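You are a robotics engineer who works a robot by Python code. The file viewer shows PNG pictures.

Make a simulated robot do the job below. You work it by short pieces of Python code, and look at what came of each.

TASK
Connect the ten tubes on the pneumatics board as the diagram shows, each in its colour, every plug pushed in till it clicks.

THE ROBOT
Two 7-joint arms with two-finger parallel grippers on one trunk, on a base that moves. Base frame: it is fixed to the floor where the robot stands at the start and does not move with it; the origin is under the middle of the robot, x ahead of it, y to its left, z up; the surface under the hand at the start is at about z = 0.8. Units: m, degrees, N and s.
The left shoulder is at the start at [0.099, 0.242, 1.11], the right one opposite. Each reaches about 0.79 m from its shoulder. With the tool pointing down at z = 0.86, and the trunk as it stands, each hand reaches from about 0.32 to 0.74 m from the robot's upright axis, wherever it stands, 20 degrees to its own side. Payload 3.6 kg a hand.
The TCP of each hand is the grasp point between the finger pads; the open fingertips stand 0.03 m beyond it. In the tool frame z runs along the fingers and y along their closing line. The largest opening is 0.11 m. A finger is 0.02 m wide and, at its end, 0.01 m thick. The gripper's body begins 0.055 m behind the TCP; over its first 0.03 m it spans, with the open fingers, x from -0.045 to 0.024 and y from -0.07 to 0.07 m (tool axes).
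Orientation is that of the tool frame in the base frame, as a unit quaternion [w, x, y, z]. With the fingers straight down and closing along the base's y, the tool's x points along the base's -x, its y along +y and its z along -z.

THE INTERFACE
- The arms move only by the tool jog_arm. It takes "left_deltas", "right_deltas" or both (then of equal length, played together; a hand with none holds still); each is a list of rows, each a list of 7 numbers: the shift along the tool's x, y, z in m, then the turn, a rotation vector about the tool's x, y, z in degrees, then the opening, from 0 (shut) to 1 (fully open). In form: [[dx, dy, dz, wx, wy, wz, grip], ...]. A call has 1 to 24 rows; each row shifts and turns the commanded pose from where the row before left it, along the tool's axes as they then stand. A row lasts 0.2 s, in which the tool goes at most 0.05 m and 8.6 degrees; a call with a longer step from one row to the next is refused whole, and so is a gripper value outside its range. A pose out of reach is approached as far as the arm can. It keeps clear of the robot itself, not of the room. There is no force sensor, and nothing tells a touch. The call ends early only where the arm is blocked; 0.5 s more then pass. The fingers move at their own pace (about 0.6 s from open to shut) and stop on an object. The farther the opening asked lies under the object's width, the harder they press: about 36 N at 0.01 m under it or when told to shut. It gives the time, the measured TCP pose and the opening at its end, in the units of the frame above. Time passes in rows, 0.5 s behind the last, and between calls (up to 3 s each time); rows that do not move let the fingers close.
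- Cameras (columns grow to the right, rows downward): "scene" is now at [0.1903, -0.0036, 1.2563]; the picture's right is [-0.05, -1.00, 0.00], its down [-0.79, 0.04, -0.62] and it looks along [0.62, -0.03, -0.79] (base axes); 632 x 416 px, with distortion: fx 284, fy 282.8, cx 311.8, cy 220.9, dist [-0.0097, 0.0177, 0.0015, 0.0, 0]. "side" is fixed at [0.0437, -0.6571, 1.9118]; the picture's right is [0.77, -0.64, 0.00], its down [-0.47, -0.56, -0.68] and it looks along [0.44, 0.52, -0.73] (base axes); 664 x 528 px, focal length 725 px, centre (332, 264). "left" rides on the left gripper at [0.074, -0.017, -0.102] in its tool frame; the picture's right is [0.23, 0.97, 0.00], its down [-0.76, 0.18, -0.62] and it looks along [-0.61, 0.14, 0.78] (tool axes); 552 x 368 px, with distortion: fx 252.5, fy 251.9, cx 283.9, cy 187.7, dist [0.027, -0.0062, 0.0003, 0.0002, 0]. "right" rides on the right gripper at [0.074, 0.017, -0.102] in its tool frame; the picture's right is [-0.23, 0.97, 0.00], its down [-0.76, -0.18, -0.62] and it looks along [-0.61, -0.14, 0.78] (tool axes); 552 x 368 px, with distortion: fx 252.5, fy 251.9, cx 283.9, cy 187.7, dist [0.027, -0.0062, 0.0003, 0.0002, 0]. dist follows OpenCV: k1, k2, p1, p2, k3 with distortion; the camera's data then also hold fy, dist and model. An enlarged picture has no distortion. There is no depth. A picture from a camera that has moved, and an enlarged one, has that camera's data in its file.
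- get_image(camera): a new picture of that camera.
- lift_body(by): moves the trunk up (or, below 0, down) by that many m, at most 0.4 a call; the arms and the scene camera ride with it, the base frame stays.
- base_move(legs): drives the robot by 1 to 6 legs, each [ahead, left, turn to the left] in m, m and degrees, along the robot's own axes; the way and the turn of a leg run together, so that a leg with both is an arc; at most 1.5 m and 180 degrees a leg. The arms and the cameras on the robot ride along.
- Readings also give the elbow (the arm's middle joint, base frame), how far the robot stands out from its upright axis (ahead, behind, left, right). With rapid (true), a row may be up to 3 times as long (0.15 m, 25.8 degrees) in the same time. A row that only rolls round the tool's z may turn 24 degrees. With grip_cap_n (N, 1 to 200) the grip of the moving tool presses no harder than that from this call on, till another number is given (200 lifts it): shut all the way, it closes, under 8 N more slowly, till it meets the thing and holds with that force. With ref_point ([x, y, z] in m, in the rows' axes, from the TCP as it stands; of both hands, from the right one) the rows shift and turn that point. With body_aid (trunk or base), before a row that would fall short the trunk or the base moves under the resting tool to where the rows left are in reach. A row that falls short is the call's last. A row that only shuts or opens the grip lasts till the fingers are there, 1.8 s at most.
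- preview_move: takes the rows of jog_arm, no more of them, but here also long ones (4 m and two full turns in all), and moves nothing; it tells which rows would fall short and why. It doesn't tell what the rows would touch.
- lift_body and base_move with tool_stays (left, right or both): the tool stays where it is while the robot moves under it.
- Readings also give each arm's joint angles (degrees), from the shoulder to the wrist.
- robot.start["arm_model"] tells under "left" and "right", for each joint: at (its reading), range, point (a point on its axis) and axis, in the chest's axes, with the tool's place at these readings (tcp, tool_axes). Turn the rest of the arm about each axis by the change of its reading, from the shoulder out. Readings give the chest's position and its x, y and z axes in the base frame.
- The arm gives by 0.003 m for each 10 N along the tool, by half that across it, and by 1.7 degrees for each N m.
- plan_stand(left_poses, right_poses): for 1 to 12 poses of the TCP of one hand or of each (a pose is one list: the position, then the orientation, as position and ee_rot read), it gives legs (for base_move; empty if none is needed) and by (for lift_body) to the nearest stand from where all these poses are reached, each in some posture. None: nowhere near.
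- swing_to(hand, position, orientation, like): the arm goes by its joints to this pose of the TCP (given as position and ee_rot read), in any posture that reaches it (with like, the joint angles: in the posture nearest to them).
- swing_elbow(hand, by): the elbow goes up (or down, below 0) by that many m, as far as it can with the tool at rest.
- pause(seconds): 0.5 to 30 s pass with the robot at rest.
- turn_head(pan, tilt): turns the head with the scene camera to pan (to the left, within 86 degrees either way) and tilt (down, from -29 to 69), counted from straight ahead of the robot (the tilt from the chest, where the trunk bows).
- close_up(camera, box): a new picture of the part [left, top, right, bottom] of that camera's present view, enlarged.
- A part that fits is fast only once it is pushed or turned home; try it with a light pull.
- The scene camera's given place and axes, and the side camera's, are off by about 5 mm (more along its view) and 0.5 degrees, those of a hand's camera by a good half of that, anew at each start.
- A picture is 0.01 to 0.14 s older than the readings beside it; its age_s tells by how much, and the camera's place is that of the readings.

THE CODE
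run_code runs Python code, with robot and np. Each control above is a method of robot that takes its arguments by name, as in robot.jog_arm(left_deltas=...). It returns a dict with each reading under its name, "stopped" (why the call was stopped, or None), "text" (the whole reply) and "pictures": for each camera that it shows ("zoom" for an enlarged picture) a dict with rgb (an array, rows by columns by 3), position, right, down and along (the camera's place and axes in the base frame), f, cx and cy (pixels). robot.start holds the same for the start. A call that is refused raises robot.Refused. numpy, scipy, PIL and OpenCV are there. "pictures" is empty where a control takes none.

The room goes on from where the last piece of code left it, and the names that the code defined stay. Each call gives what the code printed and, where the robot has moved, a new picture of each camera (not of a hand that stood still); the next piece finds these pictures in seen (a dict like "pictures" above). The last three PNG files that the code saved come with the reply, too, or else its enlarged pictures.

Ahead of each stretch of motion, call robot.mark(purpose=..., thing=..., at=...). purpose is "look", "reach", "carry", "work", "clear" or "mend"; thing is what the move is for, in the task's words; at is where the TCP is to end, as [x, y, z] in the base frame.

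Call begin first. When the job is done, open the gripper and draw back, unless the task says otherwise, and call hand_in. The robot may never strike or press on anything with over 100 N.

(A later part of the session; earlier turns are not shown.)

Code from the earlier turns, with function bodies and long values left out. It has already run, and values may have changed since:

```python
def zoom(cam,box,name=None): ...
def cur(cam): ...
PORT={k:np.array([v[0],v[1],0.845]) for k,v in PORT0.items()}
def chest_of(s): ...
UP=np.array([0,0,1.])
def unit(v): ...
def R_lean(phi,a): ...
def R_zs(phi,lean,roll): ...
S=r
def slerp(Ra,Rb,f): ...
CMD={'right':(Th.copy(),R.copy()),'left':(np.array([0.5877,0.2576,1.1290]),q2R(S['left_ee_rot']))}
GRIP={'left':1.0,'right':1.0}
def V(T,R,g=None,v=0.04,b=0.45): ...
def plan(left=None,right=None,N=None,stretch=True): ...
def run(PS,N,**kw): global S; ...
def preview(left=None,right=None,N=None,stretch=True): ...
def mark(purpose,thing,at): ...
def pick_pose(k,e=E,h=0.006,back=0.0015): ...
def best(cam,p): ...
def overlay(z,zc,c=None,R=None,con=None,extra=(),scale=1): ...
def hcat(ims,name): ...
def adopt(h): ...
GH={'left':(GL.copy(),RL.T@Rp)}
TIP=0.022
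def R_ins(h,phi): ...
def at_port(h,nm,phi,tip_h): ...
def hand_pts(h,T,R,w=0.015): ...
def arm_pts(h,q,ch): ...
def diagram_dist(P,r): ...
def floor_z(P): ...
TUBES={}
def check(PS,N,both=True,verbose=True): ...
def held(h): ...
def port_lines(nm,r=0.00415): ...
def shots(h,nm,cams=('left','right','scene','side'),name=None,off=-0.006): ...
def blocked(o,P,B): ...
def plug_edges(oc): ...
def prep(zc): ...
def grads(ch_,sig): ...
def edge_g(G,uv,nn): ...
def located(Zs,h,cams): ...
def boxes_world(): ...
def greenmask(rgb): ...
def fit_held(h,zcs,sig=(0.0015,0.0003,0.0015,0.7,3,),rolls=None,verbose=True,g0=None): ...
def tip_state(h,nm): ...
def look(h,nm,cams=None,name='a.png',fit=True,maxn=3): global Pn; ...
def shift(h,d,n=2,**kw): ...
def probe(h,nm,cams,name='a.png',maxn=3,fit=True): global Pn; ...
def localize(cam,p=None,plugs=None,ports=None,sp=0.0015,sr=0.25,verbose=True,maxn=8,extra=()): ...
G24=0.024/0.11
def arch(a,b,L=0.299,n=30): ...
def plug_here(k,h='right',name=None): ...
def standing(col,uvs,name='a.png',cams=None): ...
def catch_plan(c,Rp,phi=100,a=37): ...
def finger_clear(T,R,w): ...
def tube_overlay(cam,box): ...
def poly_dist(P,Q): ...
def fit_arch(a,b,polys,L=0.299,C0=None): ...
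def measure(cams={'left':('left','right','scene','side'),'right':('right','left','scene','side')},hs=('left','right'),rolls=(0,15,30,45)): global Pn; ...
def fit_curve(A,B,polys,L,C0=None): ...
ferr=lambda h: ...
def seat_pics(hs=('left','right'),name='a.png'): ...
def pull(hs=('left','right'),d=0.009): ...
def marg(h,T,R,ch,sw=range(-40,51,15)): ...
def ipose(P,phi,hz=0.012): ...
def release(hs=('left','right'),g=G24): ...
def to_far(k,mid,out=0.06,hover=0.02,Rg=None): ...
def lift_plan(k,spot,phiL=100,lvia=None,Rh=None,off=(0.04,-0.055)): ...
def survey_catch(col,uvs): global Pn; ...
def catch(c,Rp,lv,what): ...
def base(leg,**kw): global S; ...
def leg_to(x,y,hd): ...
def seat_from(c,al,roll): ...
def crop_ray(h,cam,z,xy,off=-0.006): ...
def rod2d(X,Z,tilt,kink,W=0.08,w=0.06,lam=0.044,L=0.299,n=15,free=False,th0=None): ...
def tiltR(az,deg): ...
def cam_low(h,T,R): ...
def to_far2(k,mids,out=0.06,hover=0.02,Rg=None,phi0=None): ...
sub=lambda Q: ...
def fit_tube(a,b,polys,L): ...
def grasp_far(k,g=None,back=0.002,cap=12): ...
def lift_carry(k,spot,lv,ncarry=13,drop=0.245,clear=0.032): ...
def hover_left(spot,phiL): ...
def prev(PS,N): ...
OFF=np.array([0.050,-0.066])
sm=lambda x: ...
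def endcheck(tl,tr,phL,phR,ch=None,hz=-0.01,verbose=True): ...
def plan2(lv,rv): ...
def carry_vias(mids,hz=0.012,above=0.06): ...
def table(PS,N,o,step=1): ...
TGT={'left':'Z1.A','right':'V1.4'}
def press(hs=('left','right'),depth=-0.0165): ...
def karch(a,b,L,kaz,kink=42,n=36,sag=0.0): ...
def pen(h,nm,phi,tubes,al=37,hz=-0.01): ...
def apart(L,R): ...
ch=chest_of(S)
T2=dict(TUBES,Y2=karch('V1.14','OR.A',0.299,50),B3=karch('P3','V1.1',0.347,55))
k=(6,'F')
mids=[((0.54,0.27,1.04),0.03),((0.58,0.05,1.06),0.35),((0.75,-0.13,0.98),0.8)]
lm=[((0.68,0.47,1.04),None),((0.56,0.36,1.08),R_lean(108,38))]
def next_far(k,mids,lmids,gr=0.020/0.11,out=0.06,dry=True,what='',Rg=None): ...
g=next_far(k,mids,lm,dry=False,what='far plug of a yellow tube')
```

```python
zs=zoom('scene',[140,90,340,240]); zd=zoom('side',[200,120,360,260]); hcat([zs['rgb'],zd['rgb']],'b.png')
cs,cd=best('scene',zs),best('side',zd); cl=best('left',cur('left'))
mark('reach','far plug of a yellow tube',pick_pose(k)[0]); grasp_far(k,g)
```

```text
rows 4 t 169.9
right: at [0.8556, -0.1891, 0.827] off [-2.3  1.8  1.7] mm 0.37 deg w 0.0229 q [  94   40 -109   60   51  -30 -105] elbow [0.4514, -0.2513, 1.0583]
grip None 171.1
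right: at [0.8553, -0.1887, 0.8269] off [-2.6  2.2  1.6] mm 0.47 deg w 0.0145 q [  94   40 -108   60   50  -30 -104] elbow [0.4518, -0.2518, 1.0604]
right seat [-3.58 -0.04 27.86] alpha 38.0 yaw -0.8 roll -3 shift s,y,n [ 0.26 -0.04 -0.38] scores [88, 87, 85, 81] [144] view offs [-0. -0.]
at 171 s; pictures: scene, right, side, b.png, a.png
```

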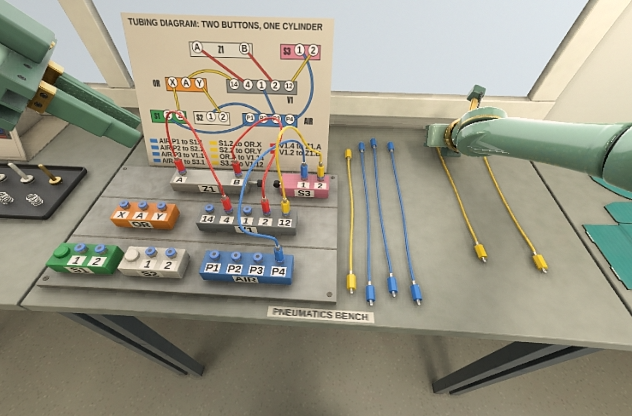

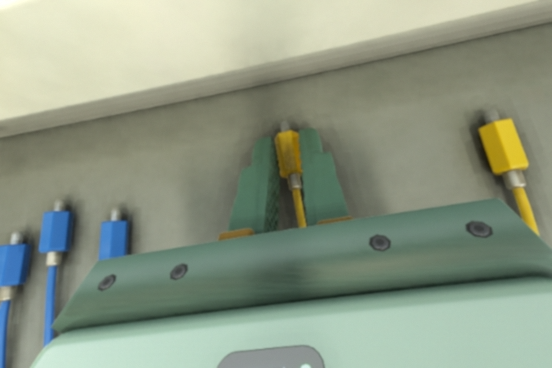

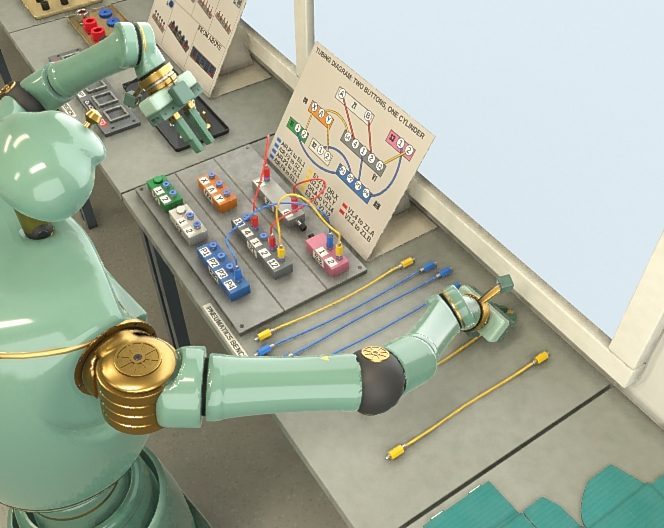

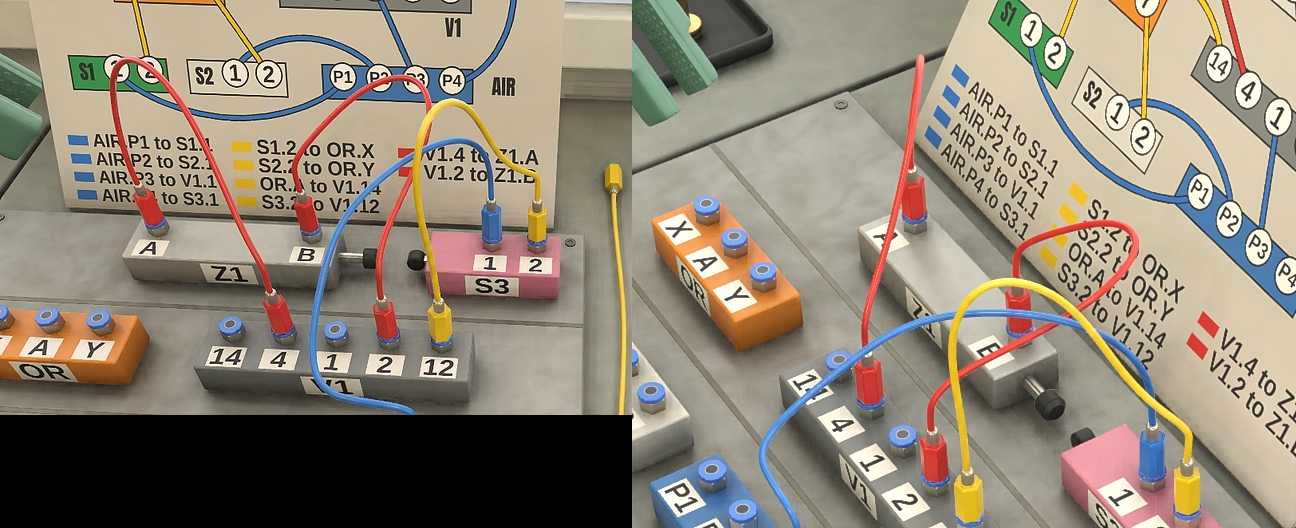

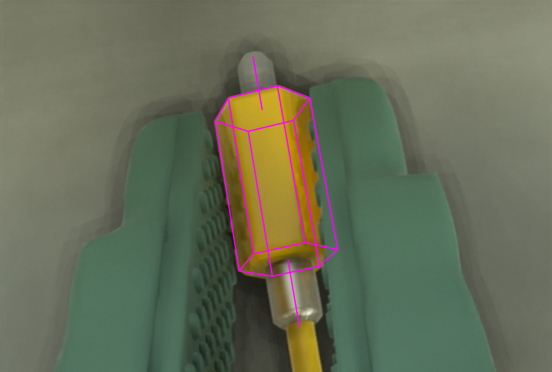

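```python
R2p=[(cs,[(268,285),(252,250),(228,205),(200,140),(175,95),(150,68),(130,60),(117,72),(114,110),(122,150),(135,178)]),
     (cd,sub([(865,340),(870,300),(885,250),(900,180),(912,110),(921,58),(911,160)])),]
A_,B_=PORT['V1.4']+UP*0.034,PORT['Z1.A']+UP*0.034
def fit_tube(a,b,polys,L,C0=None):
    X=fit_curve(PORT[a]+UP*0.034,PORT[b]+UP*0.034,polys,L,C0)
    return np.vstack([PORT[a]+UP*0.012,PORT[a]+UP*0.022,X,PORT[b]+UP*0.022,PORT[b]+UP*0.012])
TUBES['R2']=fit_tube('V1.4','Z1.A',R2p,0.299,TUBES['R2'][2:-2]); print(np.round(TUBES['R2'][::5],3))
segs=[s for C in TUBES.values() for s in zip(C[:-1],C[1:])]
hcat([overlay(zs,cs,extra=segs),overlay(zd,cd,extra=segs)],'b.png')
def lift2(k,spot,lv,drop,lag=(0,0),shape=((0.02,0,0.16,0.04),(0.25,0.25,0.62,0.35),(0.75,0.8,0.86,0.8),(0.98,1,0.93,1)),Rh=None,off=None):
    T0,R0=CMD['right']; g0=GH['right'][0]; c0=T0+R0@g0; Rh=R_zs(200,30,-60) if Rh is None else Rh
    cE=np.r_[np.array(spot)+(OFF if off is None else off)+lag,0.82+drop]; d=cE-c0
    def via(fx,fy,fz,f,**kw):
        R=slerp(R0,Rh,f); return V(c0+d*[fx,fy,fz]-R@g0,R,**kw)
    rv=[via(*s,v=v) for s,v in zip(shape,(0.025,0.04,0.04,0.022))]+[via(1,1,1,1,v=0.005)]
    return plan(lv,rv)
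spot=(0.52,-0.09); hv=hover_left(spot,115); lv=[V((0.49,0.14,1.04),hv['R']),hv]
PS,N=lift2(k,spot,lv,0.245,lag=(0,0.015)); o=check(PS,N); table(PS,N,o); prev(PS,N)
```

```text
[[0.625 0.293 0.862]
 [0.629 0.295 0.901]
 [0.645 0.305 0.923]
 [0.663 0.316 0.943]
 [0.68  0.324 0.965]
 [0.698 0.337 0.984]
 [0.717 0.357 0.991]
 [0.734 0.379 0.981]
 [0.742 0.394 0.958]
 [0.742 0.403 0.93 ]
 [0.739 0.406 0.902]
 [0.738 0.406 0.862]]
hands apart min 127 | ferrules apart max 659 end 187 | left: over things 84 diagram 288 tubes 84 | right: over things 0 diagram 207 tubes 233
0 [0.557 0.349 1.078] [ 0.856 -0.191  0.837] [485 659 200 308 129   0 210 236]
1 [0.55  0.327 1.074] [ 0.851 -0.191  0.862] [459 630 196 310 130  24 208 235]
2 [0.543 0.305 1.07 ] [ 0.839 -0.189  0.89 ] [430 596 192 312 118  51 207 233]
3 [0.536 0.284 1.066] [ 0.823 -0.186  0.92 ] [403 559 188 314 107  79 209 234]
4 [0.529 0.262 1.062] [ 0.806 -0.183  0.948] [380 523 184 316  95 106 215 239]
5 [0.522 0.24  1.058] [ 0.787 -0.18   0.971] [360 488 180 318  87 127 224 248]
6 [0.515 0.218 1.054] [ 0.766 -0.177  0.99 ] [341 453 175 319  84 144 236 258]
7 [0.509 0.196 1.048] [ 0.743 -0.174  1.005] [323 418 170 320  84 158 251 268]
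8 [0.504 0.175 1.042] [ 0.719 -0.17   1.017] [308 383 164 319  89 169 268 278]
9 [0.5   0.153 1.035] [ 0.694 -0.166  1.027] [286 349 156 316  97 179 283 285]
10 [0.496 0.132 1.026] [ 0.669 -0.162  1.037] [259 315 148 313 106 188 296 291]
11 [0.494 0.111 1.016] [ 0.643 -0.159  1.047] [231 282 138 308 103 198 310 294]
12 [0.493 0.09  1.006] [ 0.619 -0.155  1.055] [208 252 154 304 102 206 326 300]
13 [0.492 0.07  0.994] [ 0.597 -0.153  1.061] [180 227 154 299 104 213 340 306]
14 [0.493 0.051 0.981] [ 0.579 -0.151  1.066] [157 207 141 294 109 218 353 311]
15 [0.493 0.031 0.969] [ 0.567 -0.15   1.072] [141 193 128 290 118 223 362 316]
16 [0.494 0.012 0.956] [ 0.56  -0.149  1.077] [131 186 116 288 127 229 368 318]
17 [ 0.494 -0.008  0.943] [ 0.559 -0.149  1.081] [127 184 103 288 132 233 371 320]
18 [ 0.495 -0.027  0.931] [ 0.557 -0.149  1.086] [127 185  90 289 137 238 374 321]
19 [ 0.495 -0.037  0.924] [ 0.556 -0.149  1.088] [129 187  84 290 141 240 375 322]
rows 20 every row is in reach
at 171 s; pictures: scene, side, b.png
```

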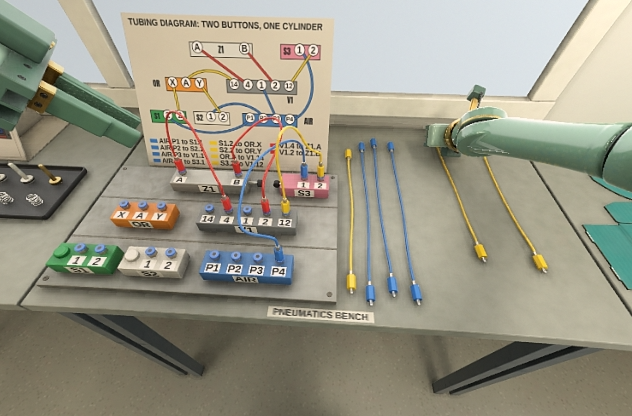

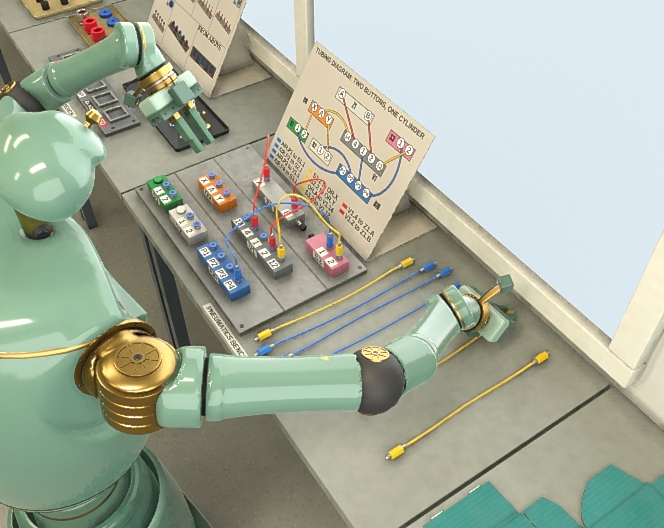

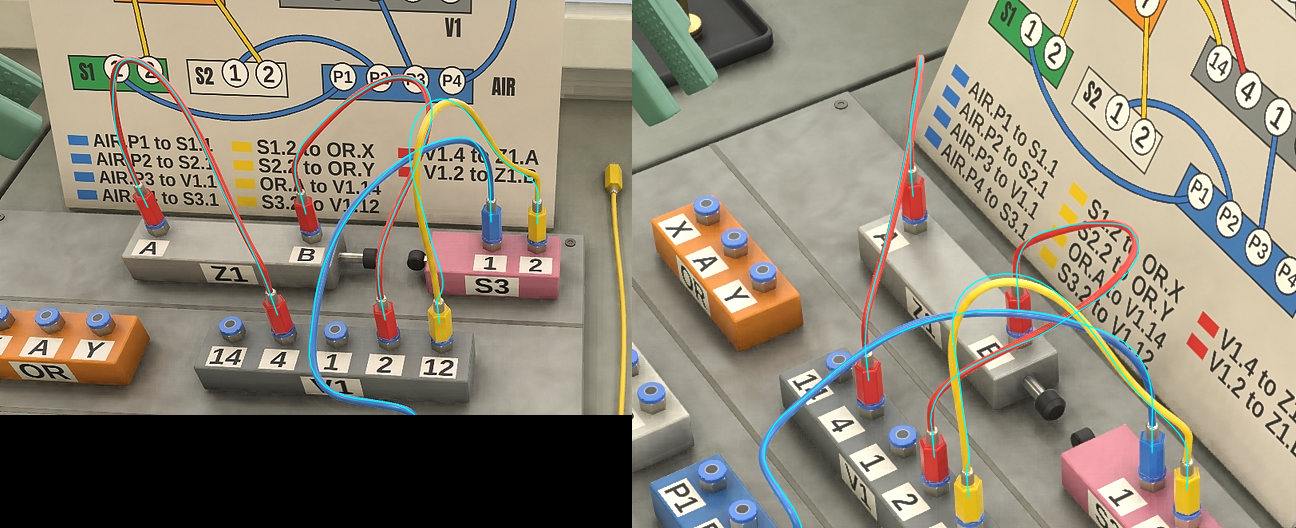

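```python
mark('carry','yellow tube',PS['right'][-1][0]); run(PS,N)
```

```text
rows 20 t 175.5
left: at [0.4949, -0.0367, 0.9246] off [-0.3  0.2  0.4] mm 0.37 deg w 0.0396 q [ 85  -6 -81 100  77 -85  60] elbow [0.4634, 0.3537, 1.0184]
right: at [0.5552, -0.1477, 1.0881] off [-1.3  1.5 -0.1] mm 0.26 deg w 0.0145 q [ 142   79 -102  126  126  -98    1] elbow [0.2784, -0.3814, 1.1575]
at 175 s; pictures: scene, right, left, side
```

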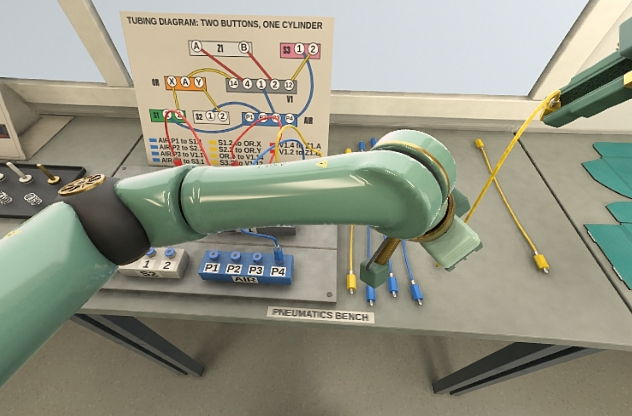

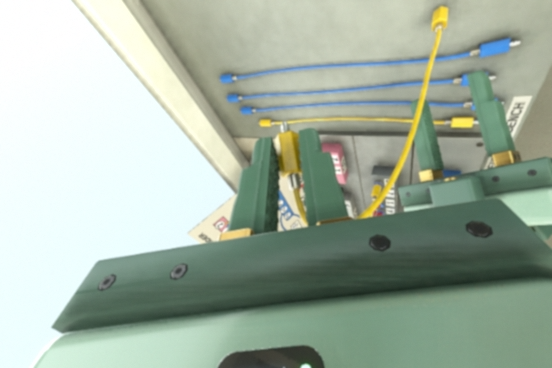

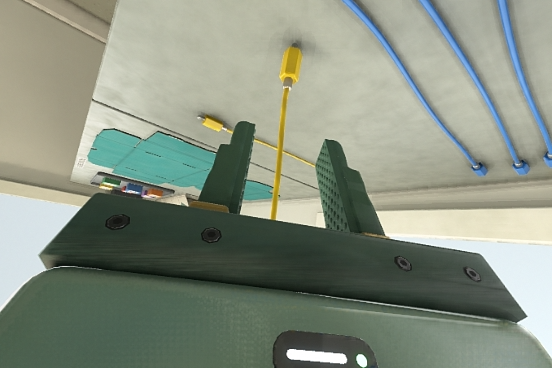

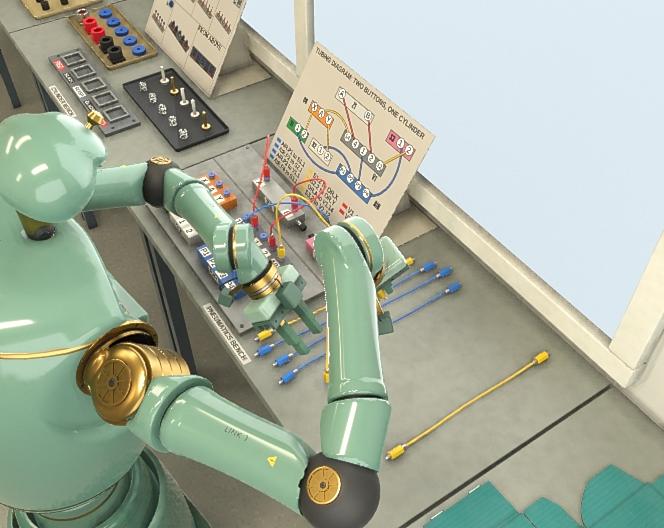

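```python
def catch_opts(c,Rp,phis=(90,100,110,120,130),a=36):
    for phi in phis:
        lv=catch_plan(c,Rp,phi,a); T,R=lv[-1]['T'],lv[-1]['R']; M=R.T@Rp; rl=np.degrees(np.arctan2(M[:,1]@np.cross(M[:,0],[0,1,0]),M[1,1]))%60
        print(phi,'roll',round(rl),finger_clear(T,R,0.028),cam_low('left',T,R),marg('left',T,R,chest_of(S)))
c,Rp=survey_catch('y',{'left':(291,63),'right':(440,17)}); catch_opts(c,Rp)
```

```text
left seen [(7, 'N'), (3, 'F')] dropped [] rms 0.11 
   true-cmd mm [-2.1  0.2  0.8] deg [-0.1   0.1  -0.08]
right seen [(0, 'N'), (3, 'F'), (2, 'F'), (0, 'F'), (1, 'F')] dropped [] rms 0.18 
   true-cmd mm [-0.3 -0.3 -0.1] deg [-0.18 -0.09  0.17]
centre [ 0.5145 -0.0807  0.8195] axis [-0.0391 -0.1423 -0.9891] tilt 8.5 inliers 0.7
rays [0.00012060046894045532, 0.00012060046894063943] tip [ 0.5136 -0.0838  0.7977] corner azimuth 25
right seat [-4.16 -0.14 28.64] alpha 37.3 yaw -0.7 roll -1 shift s,y,n [ 0.25 -0.14  0.94] scores [173, 173, 133, 138] [148, 139] view offs [-0.    0.   -0.03  1.05]
held - standing [ 0.0558 -0.06    0.245 ]
90 roll 35 (np.float64(8.8), np.float64(30.5)) 45.6 16
100 roll 45 (np.float64(8.2), np.float64(33.9)) 47.0 17
110 roll 55 (np.float64(7.8), np.float64(37.5)) 49.0 16
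120 roll 5 (np.float64(7.4), np.float64(39.7)) 51.4 15
130 roll 15 (np.float64(7.1), np.float64(41.2)) 54.3 13
at 176 s; pictures: a.png, b.png
```

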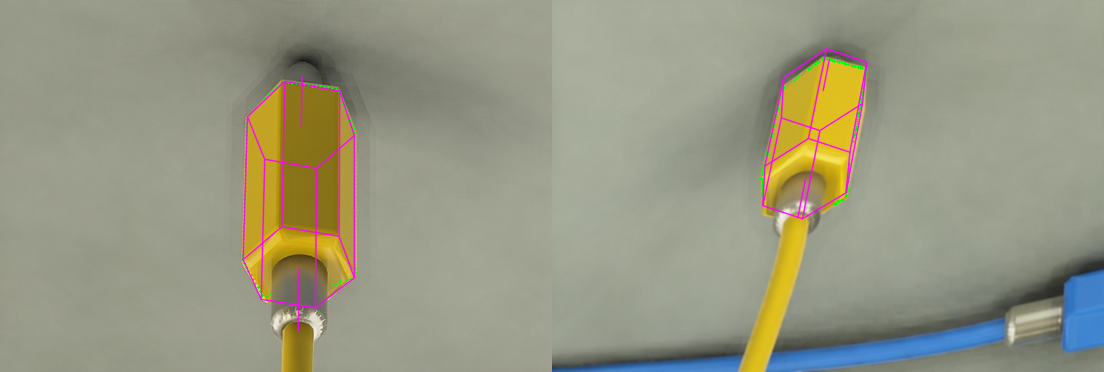

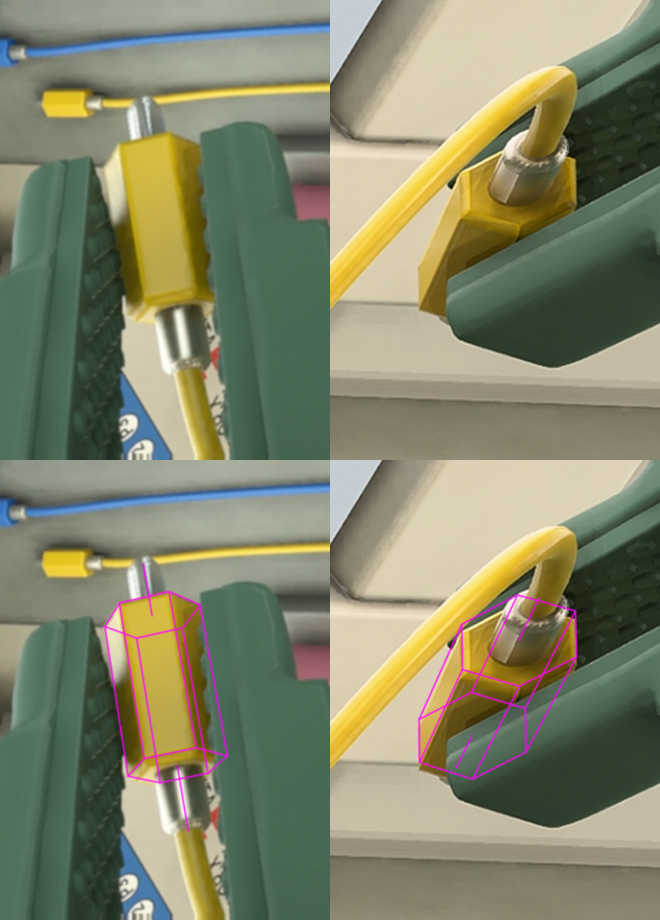

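```python
lv=catch_plan(c,Rp,115,37); PS,N=plan(lv); o=check(PS,N); catch(c,Rp,lv,'free plug of the yellow tube')
```

```text
hands apart min 135 | ferrules apart max 253 end 253 | left: over things -4 diagram 243 tubes 109 | right: over things 240 diagram 375 tubes 322
rows 6 t 177.3
left: at [0.5082, -0.0646, 0.8388] off [-0.5 -0.2  2. ] mm 0.41 deg w 0.0288 q [ 72  -6 -84  89  62 -66  47] elbow [0.4366, 0.3475, 0.9505]
left seat [ 0.69 -0.87 23.5 ] alpha 37.1 yaw 1.0 roll 60 shift s,y,n [-0.08 -0.87 -1.56] scores [128] [201] view offs [ 0. -0.]
grip None 177.9
left: at [0.5085, -0.0647, 0.8384] off [-0.2 -0.3  1.6] mm 0.45 deg w 0.0132 q [ 72  -6 -84  89  62 -66  47] elbow [0.4366, 0.3475, 0.9505]
left seat [ 0.13  0.31 24.24] alpha 37.1 yaw -0.4 roll -0 shift s,y,n [ 0.18  0.31 -0.66] scores [61, 61, 50, 60] [120] view offs [0. 0.]
at 178 s; pictures: scene, left, side, a.png
```

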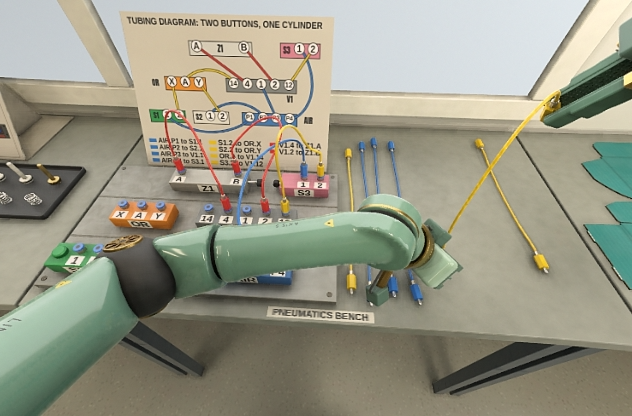

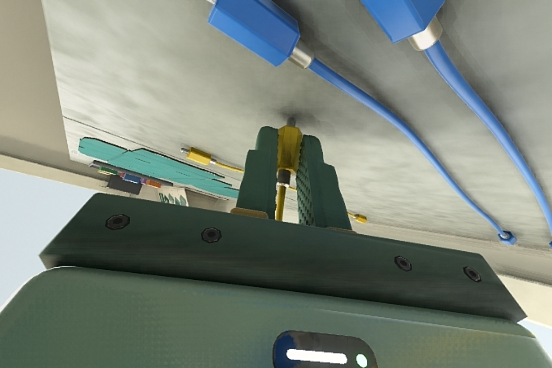

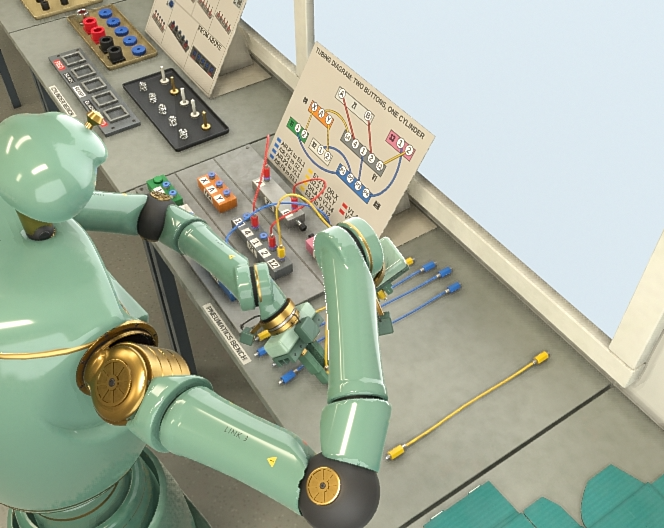

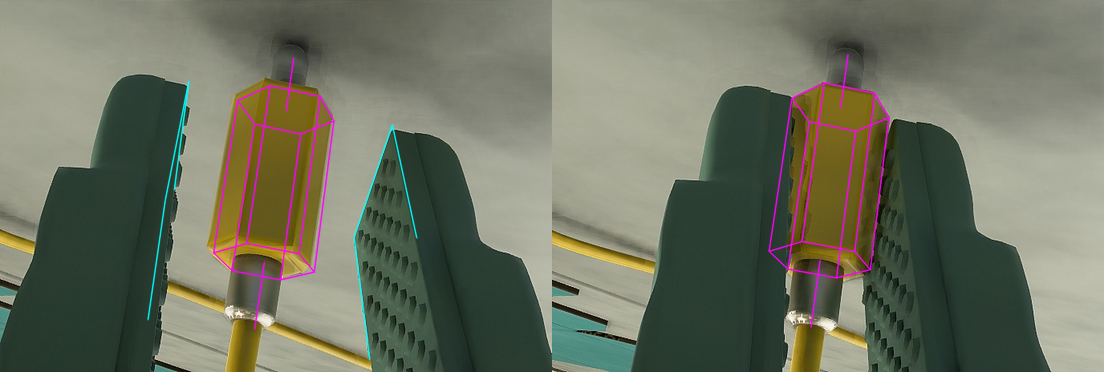

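```python
for phL,phR in[(95,185),(100,190),(105,195),(100,200),(90,190)]: endcheck('OR.A','V1.14',phL,phR)
TGT={'left':'OR.A','right':'V1.14'}; PHI={'left':98,'right':192}
lv,rv=carry_vias([((0.51,-0.045,0.93),(0.555,-0.15,1.10),0.05),((0.54,0.06,1.06),(0.535,-0.10,1.10),0.4),((0.60,0.44,1.06),(0.575,0.30,1.07),0.95)])
PS,N=plan2(lv,rv); o=check(PS,N); table(PS,N,o); prev(PS,N)
```

```text
95 185 apart 73 | left floor 3 diag 150 tubes 82 | right floor 3 tubes 2 margins 35 9
100 190 apart 71 | left floor 3 diag 151 tubes 83 | right floor 3 tubes -4 margins 39 12
105 195 apart 70 | left floor 3 diag 151 tubes 85 | right floor 3 tubes -9 margins 42 14
100 200 apart 81 | left floor 3 diag 151 tubes 83 | right floor 3 tubes -12 margins 39 16
90 190 apart 82 | left floor 3 diag 150 tubes 81 | right floor 3 tubes -4 margins 32 12
hands apart min 70 | ferrules apart max 238 end 128 | left: over things 15 diagram 164 tubes 50 | right: over things 26 diagram 179 tubes 7
0 [ 0.509 -0.06   0.856] [ 0.556 -0.15   1.091] [157 238  15 247 116 242 377 323]
1 [ 0.51  -0.052  0.893] [ 0.555 -0.15   1.095] [139 209  53 260 129 247 379 324]
2 [ 0.513 -0.038  0.929] [ 0.553 -0.145  1.098] [125 183  89 270 125 251 379 321]
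3 [ 0.518 -0.018  0.961] [ 0.55  -0.137  1.1  ] [109 161 121 277 123 252 378 314]
4 [0.524 0.005 0.992] [ 0.546 -0.126  1.1  ] [ 96 145 149 283 113 253 376 305]
5 [0.531 0.031 1.019] [ 0.542 -0.111  1.1  ] [ 88 136 177 289 104 253 371 292]
6 [0.538 0.064 1.037] [ 0.541 -0.084  1.098] [ 86 133 196 287  90 252 357 267]
7 [0.545 0.101 1.048] [ 0.542 -0.051  1.096] [ 84 132 182 284  83 251 341 237]
8 [0.552 0.138 1.055] [ 0.545 -0.015  1.093] [ 83 131 176 284  79 249 325 204]
9 [0.558 0.176 1.058] [0.548 0.023 1.091] [ 81 130 180 284  57 246 311 170]
10 [0.564 0.213 1.06 ] [0.551 0.061 1.088] [ 79 129 182 283  50 244 300 137]
11 [0.57  0.249 1.06 ] [0.555 0.099 1.085] [ 77 127 182 281  62 204 293 106]
12 [0.576 0.286 1.06 ] [0.559 0.138 1.082] [ 75 126 182 280  88 201 290  81]
13 [0.582 0.322 1.059] [0.563 0.176 1.078] [ 73 125 180 277 100 198 289  66]
14 [0.589 0.358 1.056] [0.568 0.213 1.072] [ 72 124 178 274  94 192 285  57]
15 [0.596 0.394 1.051] [0.573 0.251 1.064] [ 71 123 172 268  96 184 280  64]
16 [0.605 0.428 1.04 ] [0.58  0.286 1.05 ] [ 70 123 162 258 104 171 271  82]
17 [0.618 0.453 1.018] [0.59  0.311 1.024] [ 72 124 139 238 107 145 252  74]
18 [0.63  0.463 0.986] [0.6   0.319 0.989] [ 74 126 107 213 100 111 227  43]
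19 [0.638 0.469 0.958] [0.607 0.324 0.96 ] [ 75 128  80 193  92  81 207  19]
20 [0.641 0.471 0.935] [0.609 0.325 0.936] [ 75 128  57 179  88  57 194   7]
21 [0.641 0.471 0.914] [0.609 0.325 0.915] [ 75 128  35 169  87  36 184   8]
22 [0.641 0.471 0.903] [0.609 0.325 0.904] [ 75 128  25 164  86  26 179   9]
rows 23 every row is in reach
at 178 s; pictures: scene, side
```

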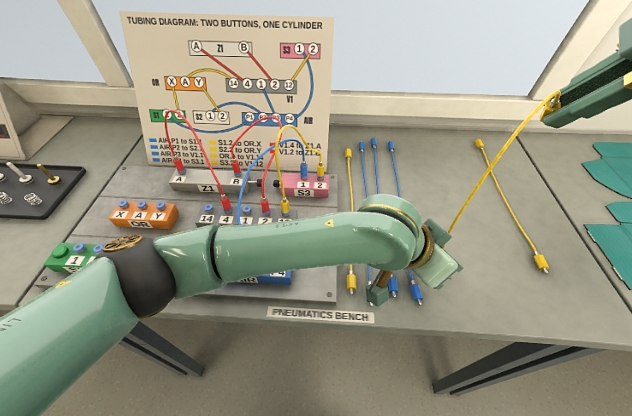

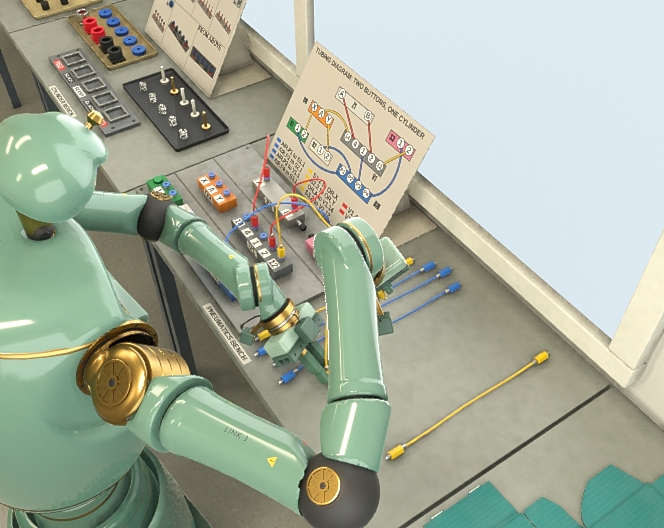

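```python
mark('carry','yellow tube to V1.14 and OR.A',rv[-1]['T']); run(PS,N); measure()
preview(*[[V(*at_port(h,TGT[h],PHI[h],-0.0165))] for h in('left','right')]);
```

```text
rows 23 t 183.7
left: at [0.6424, 0.4699, 0.9049] off [ 1.7 -1.   1.5] mm 0.19 deg w 0.0132 q [  70   51  -47   80  133 -103  -33] elbow [0.3436, 0.6356, 1.0127]
right: at [0.608, 0.3273, 0.9059] off [-0.7  2.2  1.7] mm 0.46 deg w 0.0145 q [ 116  -15 -114   80   90  -76  120] elbow [0.4739, 0.0349, 1.1675]
left seen ['OR.X', 'OR.A', 'OR.Y', 'S2.1', 'V1.14'] dropped [] rms 0.2 
   true-cmd mm [0.4 0.5 1.3] deg [ 0.   -0.11  0.15]
right seen ['V1.14', 'V1.1', 'OR.Y', 'OR.A', 'OR.X'] dropped [] rms 0.18 
   true-cmd mm [-0.8  1.8  1.1] deg [ 0.19 -0.02 -0.22]
left seat [ 2.58  0.18 23.65] alpha 33.2 yaw -0.1 roll 3 shift s,y,n [ 1.01  0.18 -2.31] scores [110, 110, 83, 85] [114, 76, 0, 3] view offs [ 0.   -0.    0.16  0.04 -0.    0.    0.3   0.06]
    left OR.A tip - port mm [ 0.4  1.3 12.3] axis [ 0.016 -0.067 -0.998]
right seat [-4.25  0.01 28.5 ] alpha 38.2 yaw -0.3 roll 58 shift s,y,n [-0.16  0.01 -0.02] scores [175, 170, 148, 175] [152, 86, 19, 37] view offs [-0.   -0.   -0.07 -0.11 -0.12 -0.25 -0.06 -0.23]
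    right V1.14 tip - port mm [-1.2  2.1 13.3] axis [-0.015  0.007 -1.   ]
rows 1 every row is in reach
at 184 s; pictures: scene, right, left, side, a.png, b.png
```

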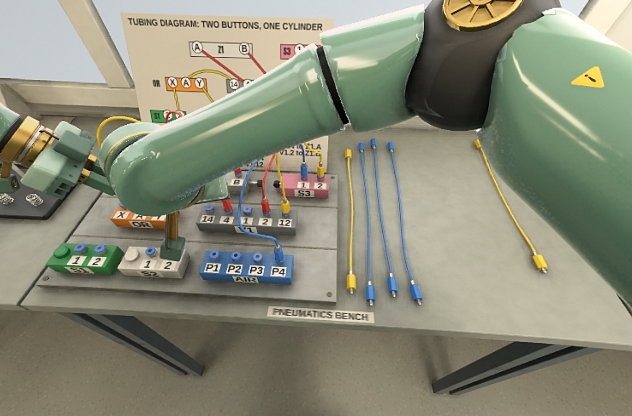

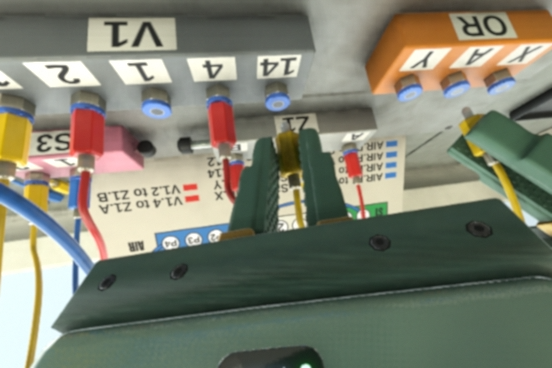

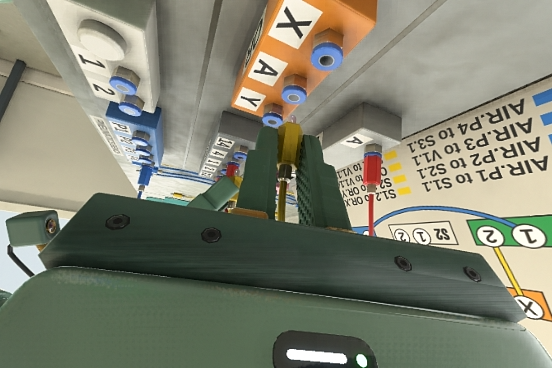

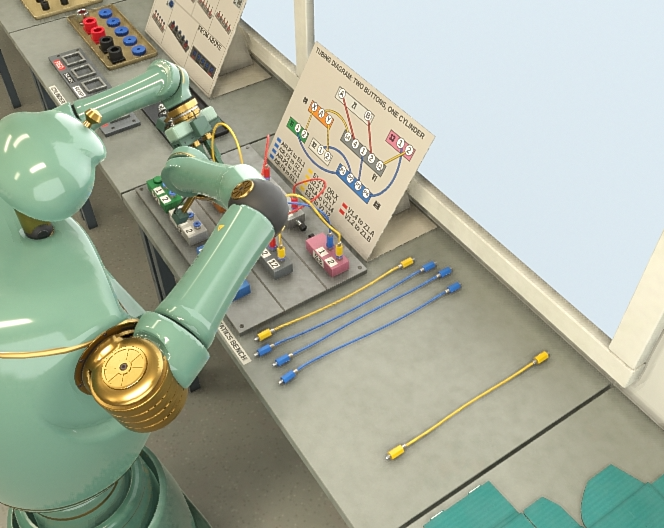

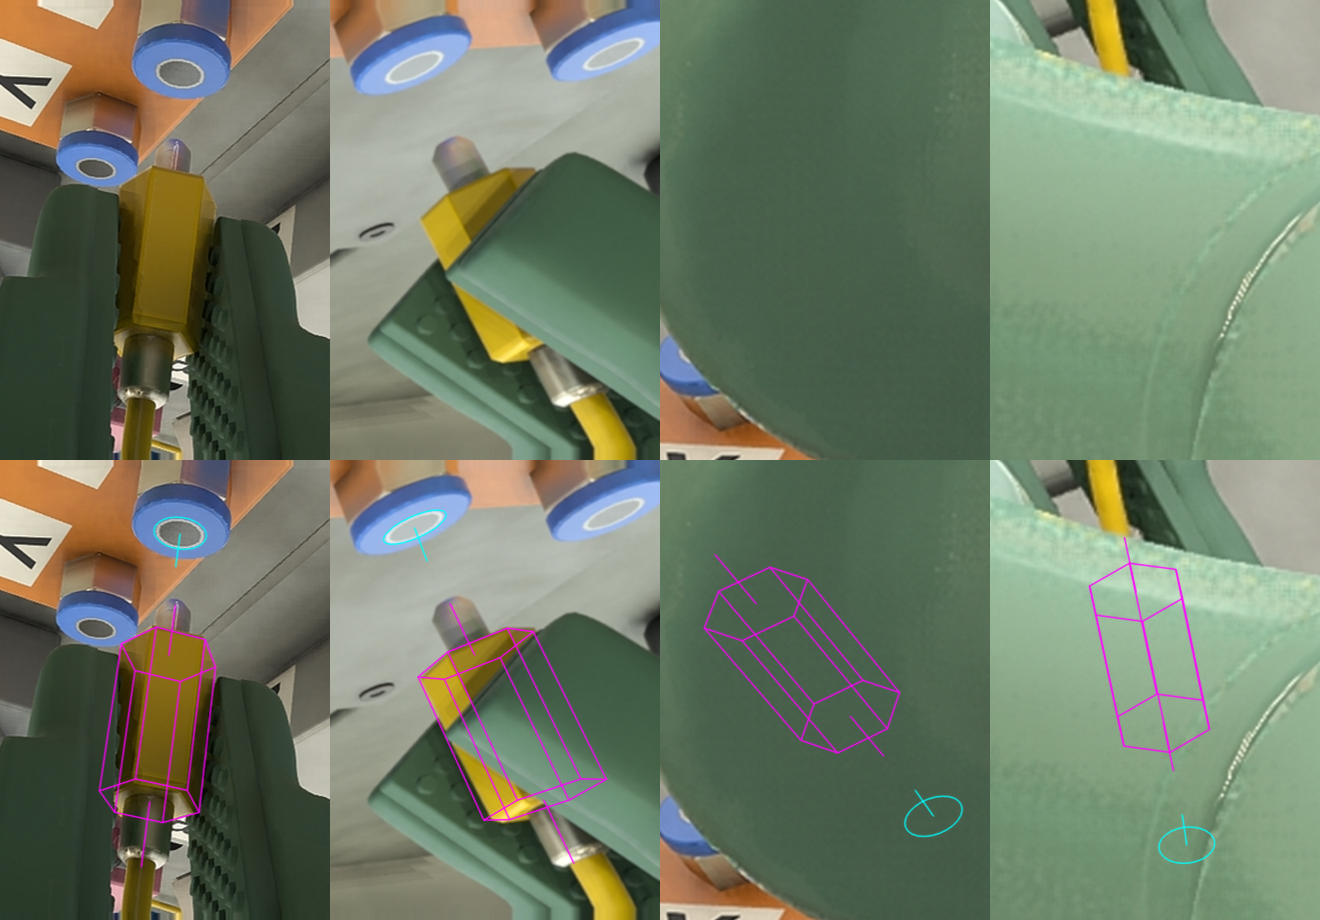

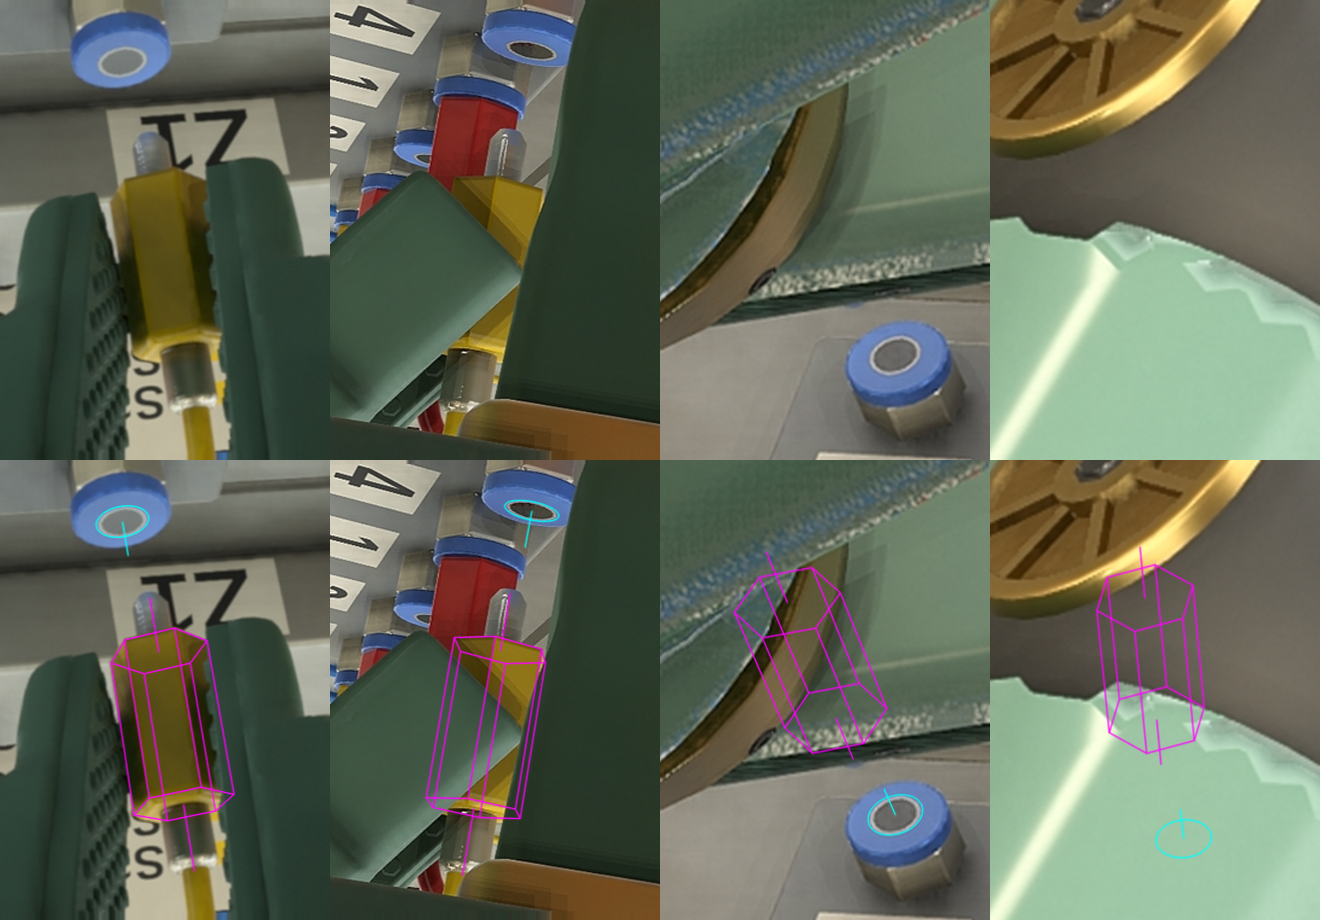

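```python
press(); seat_pics()
```

```text
rows 5 t 185.2
left: at [0.6416, 0.4662, 0.8917] off [ 0.3 -1.   1. ] mm 0.44 deg w 0.0132 q [  71   50  -49   80  129 -103  -30] elbow [0.3462, 0.6298, 1.0085]
right: at [0.6086, 0.3247, 0.8919] off [ 0.1 -0.2  2.7] mm 0.28 deg w 0.0146 q [ 115  -15 -116   81   86  -75  121] elbow [0.4739, 0.0347, 1.1579]
rows 5 t 186.4
left: at [0.6412, 0.4669, 0.8848] off [-0.1 -0.3  8.1] mm 0.49 deg w 0.0132 q [  70   50  -49   80  129 -102  -32] elbow [0.3489, 0.6333, 1.0026]
right: at [0.6073, 0.3242, 0.8831] off [-1.2 -0.7  7.9] mm 0.63 deg w 0.0138 q [ 112  -14 -114   81   84  -78  122] elbow [0.4777, 0.0336, 1.1399]
left seen ['OR.X', 'S2.1'] dropped [] rms 0.1 
   true-cmd mm [-0.1  0.2  6.3] deg [ 0.05 -0.12 -0.15]
     left OR.A tip - port mm [ -0.1   0.2 -10.2]
right seen ['V1.1', 'OR.Y'] dropped [] rms 0.06 
   true-cmd mm [-0.8  0.1  6.4] deg [ 0.13 -0.04 -0.04]
     right V1.14 tip - port mm [ -0.8   0.2 -10. ]
at 186 s; pictures: scene, right, left, side, a.png
```

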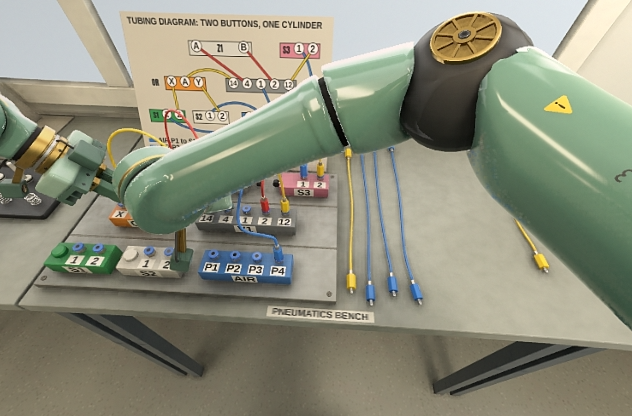

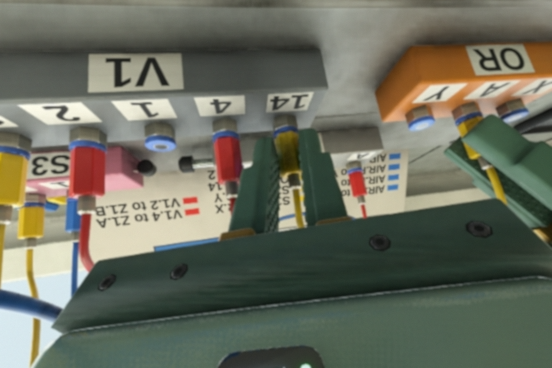

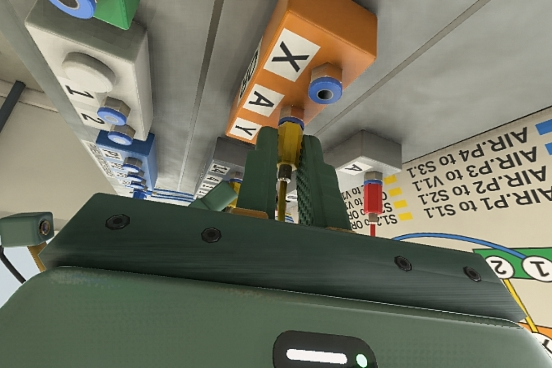

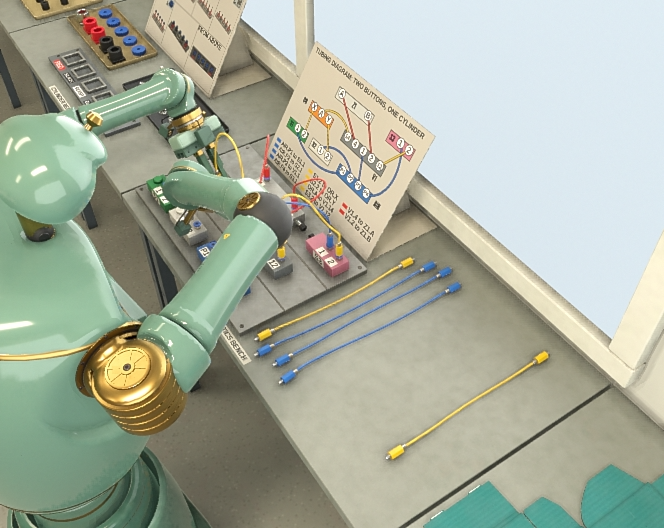

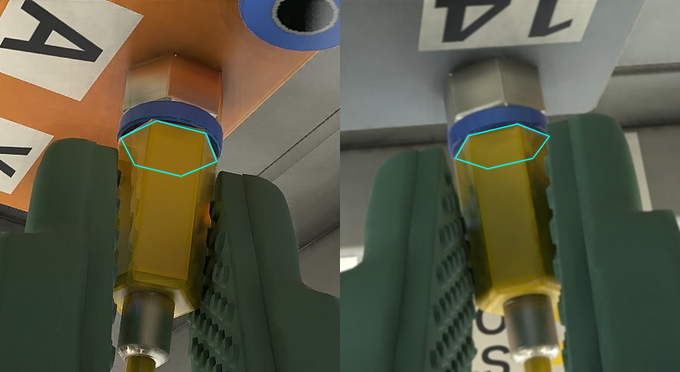

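```python
pull(); seat_pics()
```

```text
rows 3 t 187.2
left: at [0.6416, 0.4667, 0.8849] off [ 0.3 -0.5 -0.8] mm 0.49 deg w 0.0132 q [  70   50  -49   81  129 -103  -30] elbow [0.3472, 0.6335, 1.0026]
right: at [0.6089, 0.3245, 0.8834] off [ 0.4 -0.4 -0.8] mm 0.44 deg w 0.0138 q [ 112  -14 -113   81   85  -79  121] elbow [0.483, 0.0343, 1.1415]
left seen ['OR.X', 'S2.1'] dropped [] rms 0.04 
   true-cmd mm [-0.2  0.8 -2. ] deg [ 0.05 -0.05 -0.04]
     left OR.A tip - port mm [-0.2  0.8 -9.5]
right seen ['V1.1', 'OR.Y'] dropped [] rms 0.08 
   true-cmd mm [-0.6  0.2 -2.6] deg [-0.19  0.04  0.08]
     right V1.14 tip - port mm [ -0.6   0.  -10.1]
at 187 s; pictures: scene, side, a.png
```

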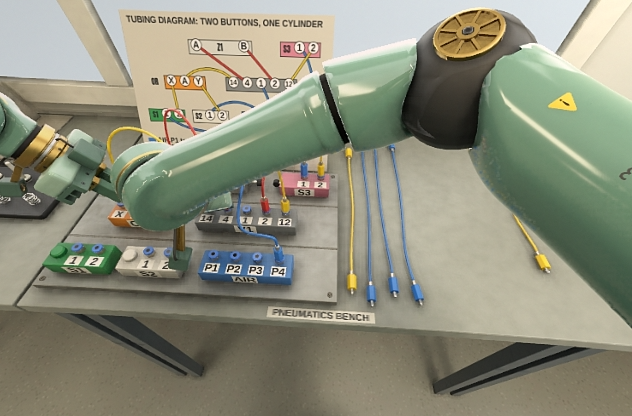

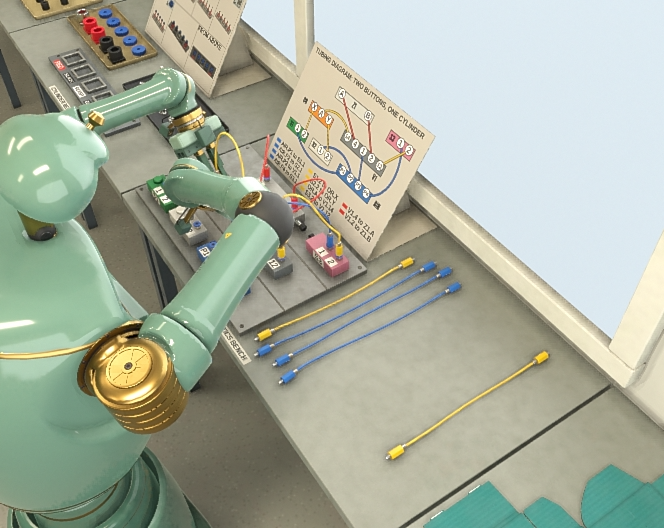

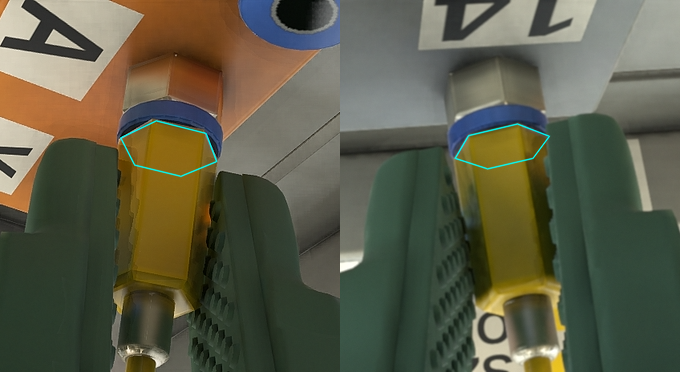

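```python
TUBES['Y2']=karch('V1.14','OR.A',0.299,55,kink=35)
k=(3,'F')
mids=[((0.545,0.29,1.04),0.03),((0.57,0.09,1.06),0.33),((0.74,-0.04,0.98),0.8)]; lm=[((0.60,0.51,1.03),None),((0.54,0.40,1.08),R_lean(112,38))]
next_far(k,mids,lm)
```

```text
hands apart min 67 | ferrules apart max 600 end 600 | left: over things 4 diagram 151 tubes 5 | right: over things 4 diagram 92 tubes -6
0 [0.641 0.467 0.884] [0.608 0.325 0.882] [ 67 128   4 151   5   4 169  -6]
2 [0.641 0.467 0.884] [0.608 0.325 0.882] [ 67 128   4 151   5   4 169  -6]
4 [0.639 0.486 0.912] [0.586 0.32  0.911] [ 92 154  33 168   9  33 200  14]
6 [0.627 0.505 0.962] [0.563 0.307 0.969] [126 188  82 204  20  90 247  38]
8 [0.598 0.498 1.025] [0.551 0.268 1.031] [151 214 145 260  48 151 284  70]
10 [0.564 0.445 1.06 ] [0.556 0.205 1.048] [156 219 181 301  81 165 281  47]
12 [0.54 0.4  1.08] [0.566 0.145 1.053] [163 235 202 328 114 166 268  57]
14 [0.54 0.4  1.08] [0.586 0.098 1.049] [212 282 202 328 114 160 246  81]
16 [0.54 0.4  1.08] [0.613 0.062 1.039] [258 323 202 328 114 187 220 101]
18 [0.54 0.4  1.08] [0.645 0.033 1.025] [299 362 202 328 114 173 191 119]
20 [0.54 0.4  1.08] [0.679 0.007 1.009] [317 402 202 328 114 158 164 123]
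22 [0.54 0.4  1.08] [ 0.714 -0.018  0.99 ] [337 443 202 328 114 141 142 120]
24 [0.54 0.4  1.08] [ 0.75  -0.04   0.965] [358 487 202 328 114 120 129 122]
26 [0.54 0.4  1.08] [ 0.788 -0.057  0.93 ] [377 532 202 328 114  89 125 110]
28 [0.54 0.4  1.08] [ 0.825 -0.069  0.882] [400 580 202 328 114  45  99 114]
30 [0.54 0.4  1.08] [ 0.833 -0.07   0.845] [410 600 202 328 114   9  92 111]
rows 31 every row is in reach
at 187 s; pictures: scene, side
```

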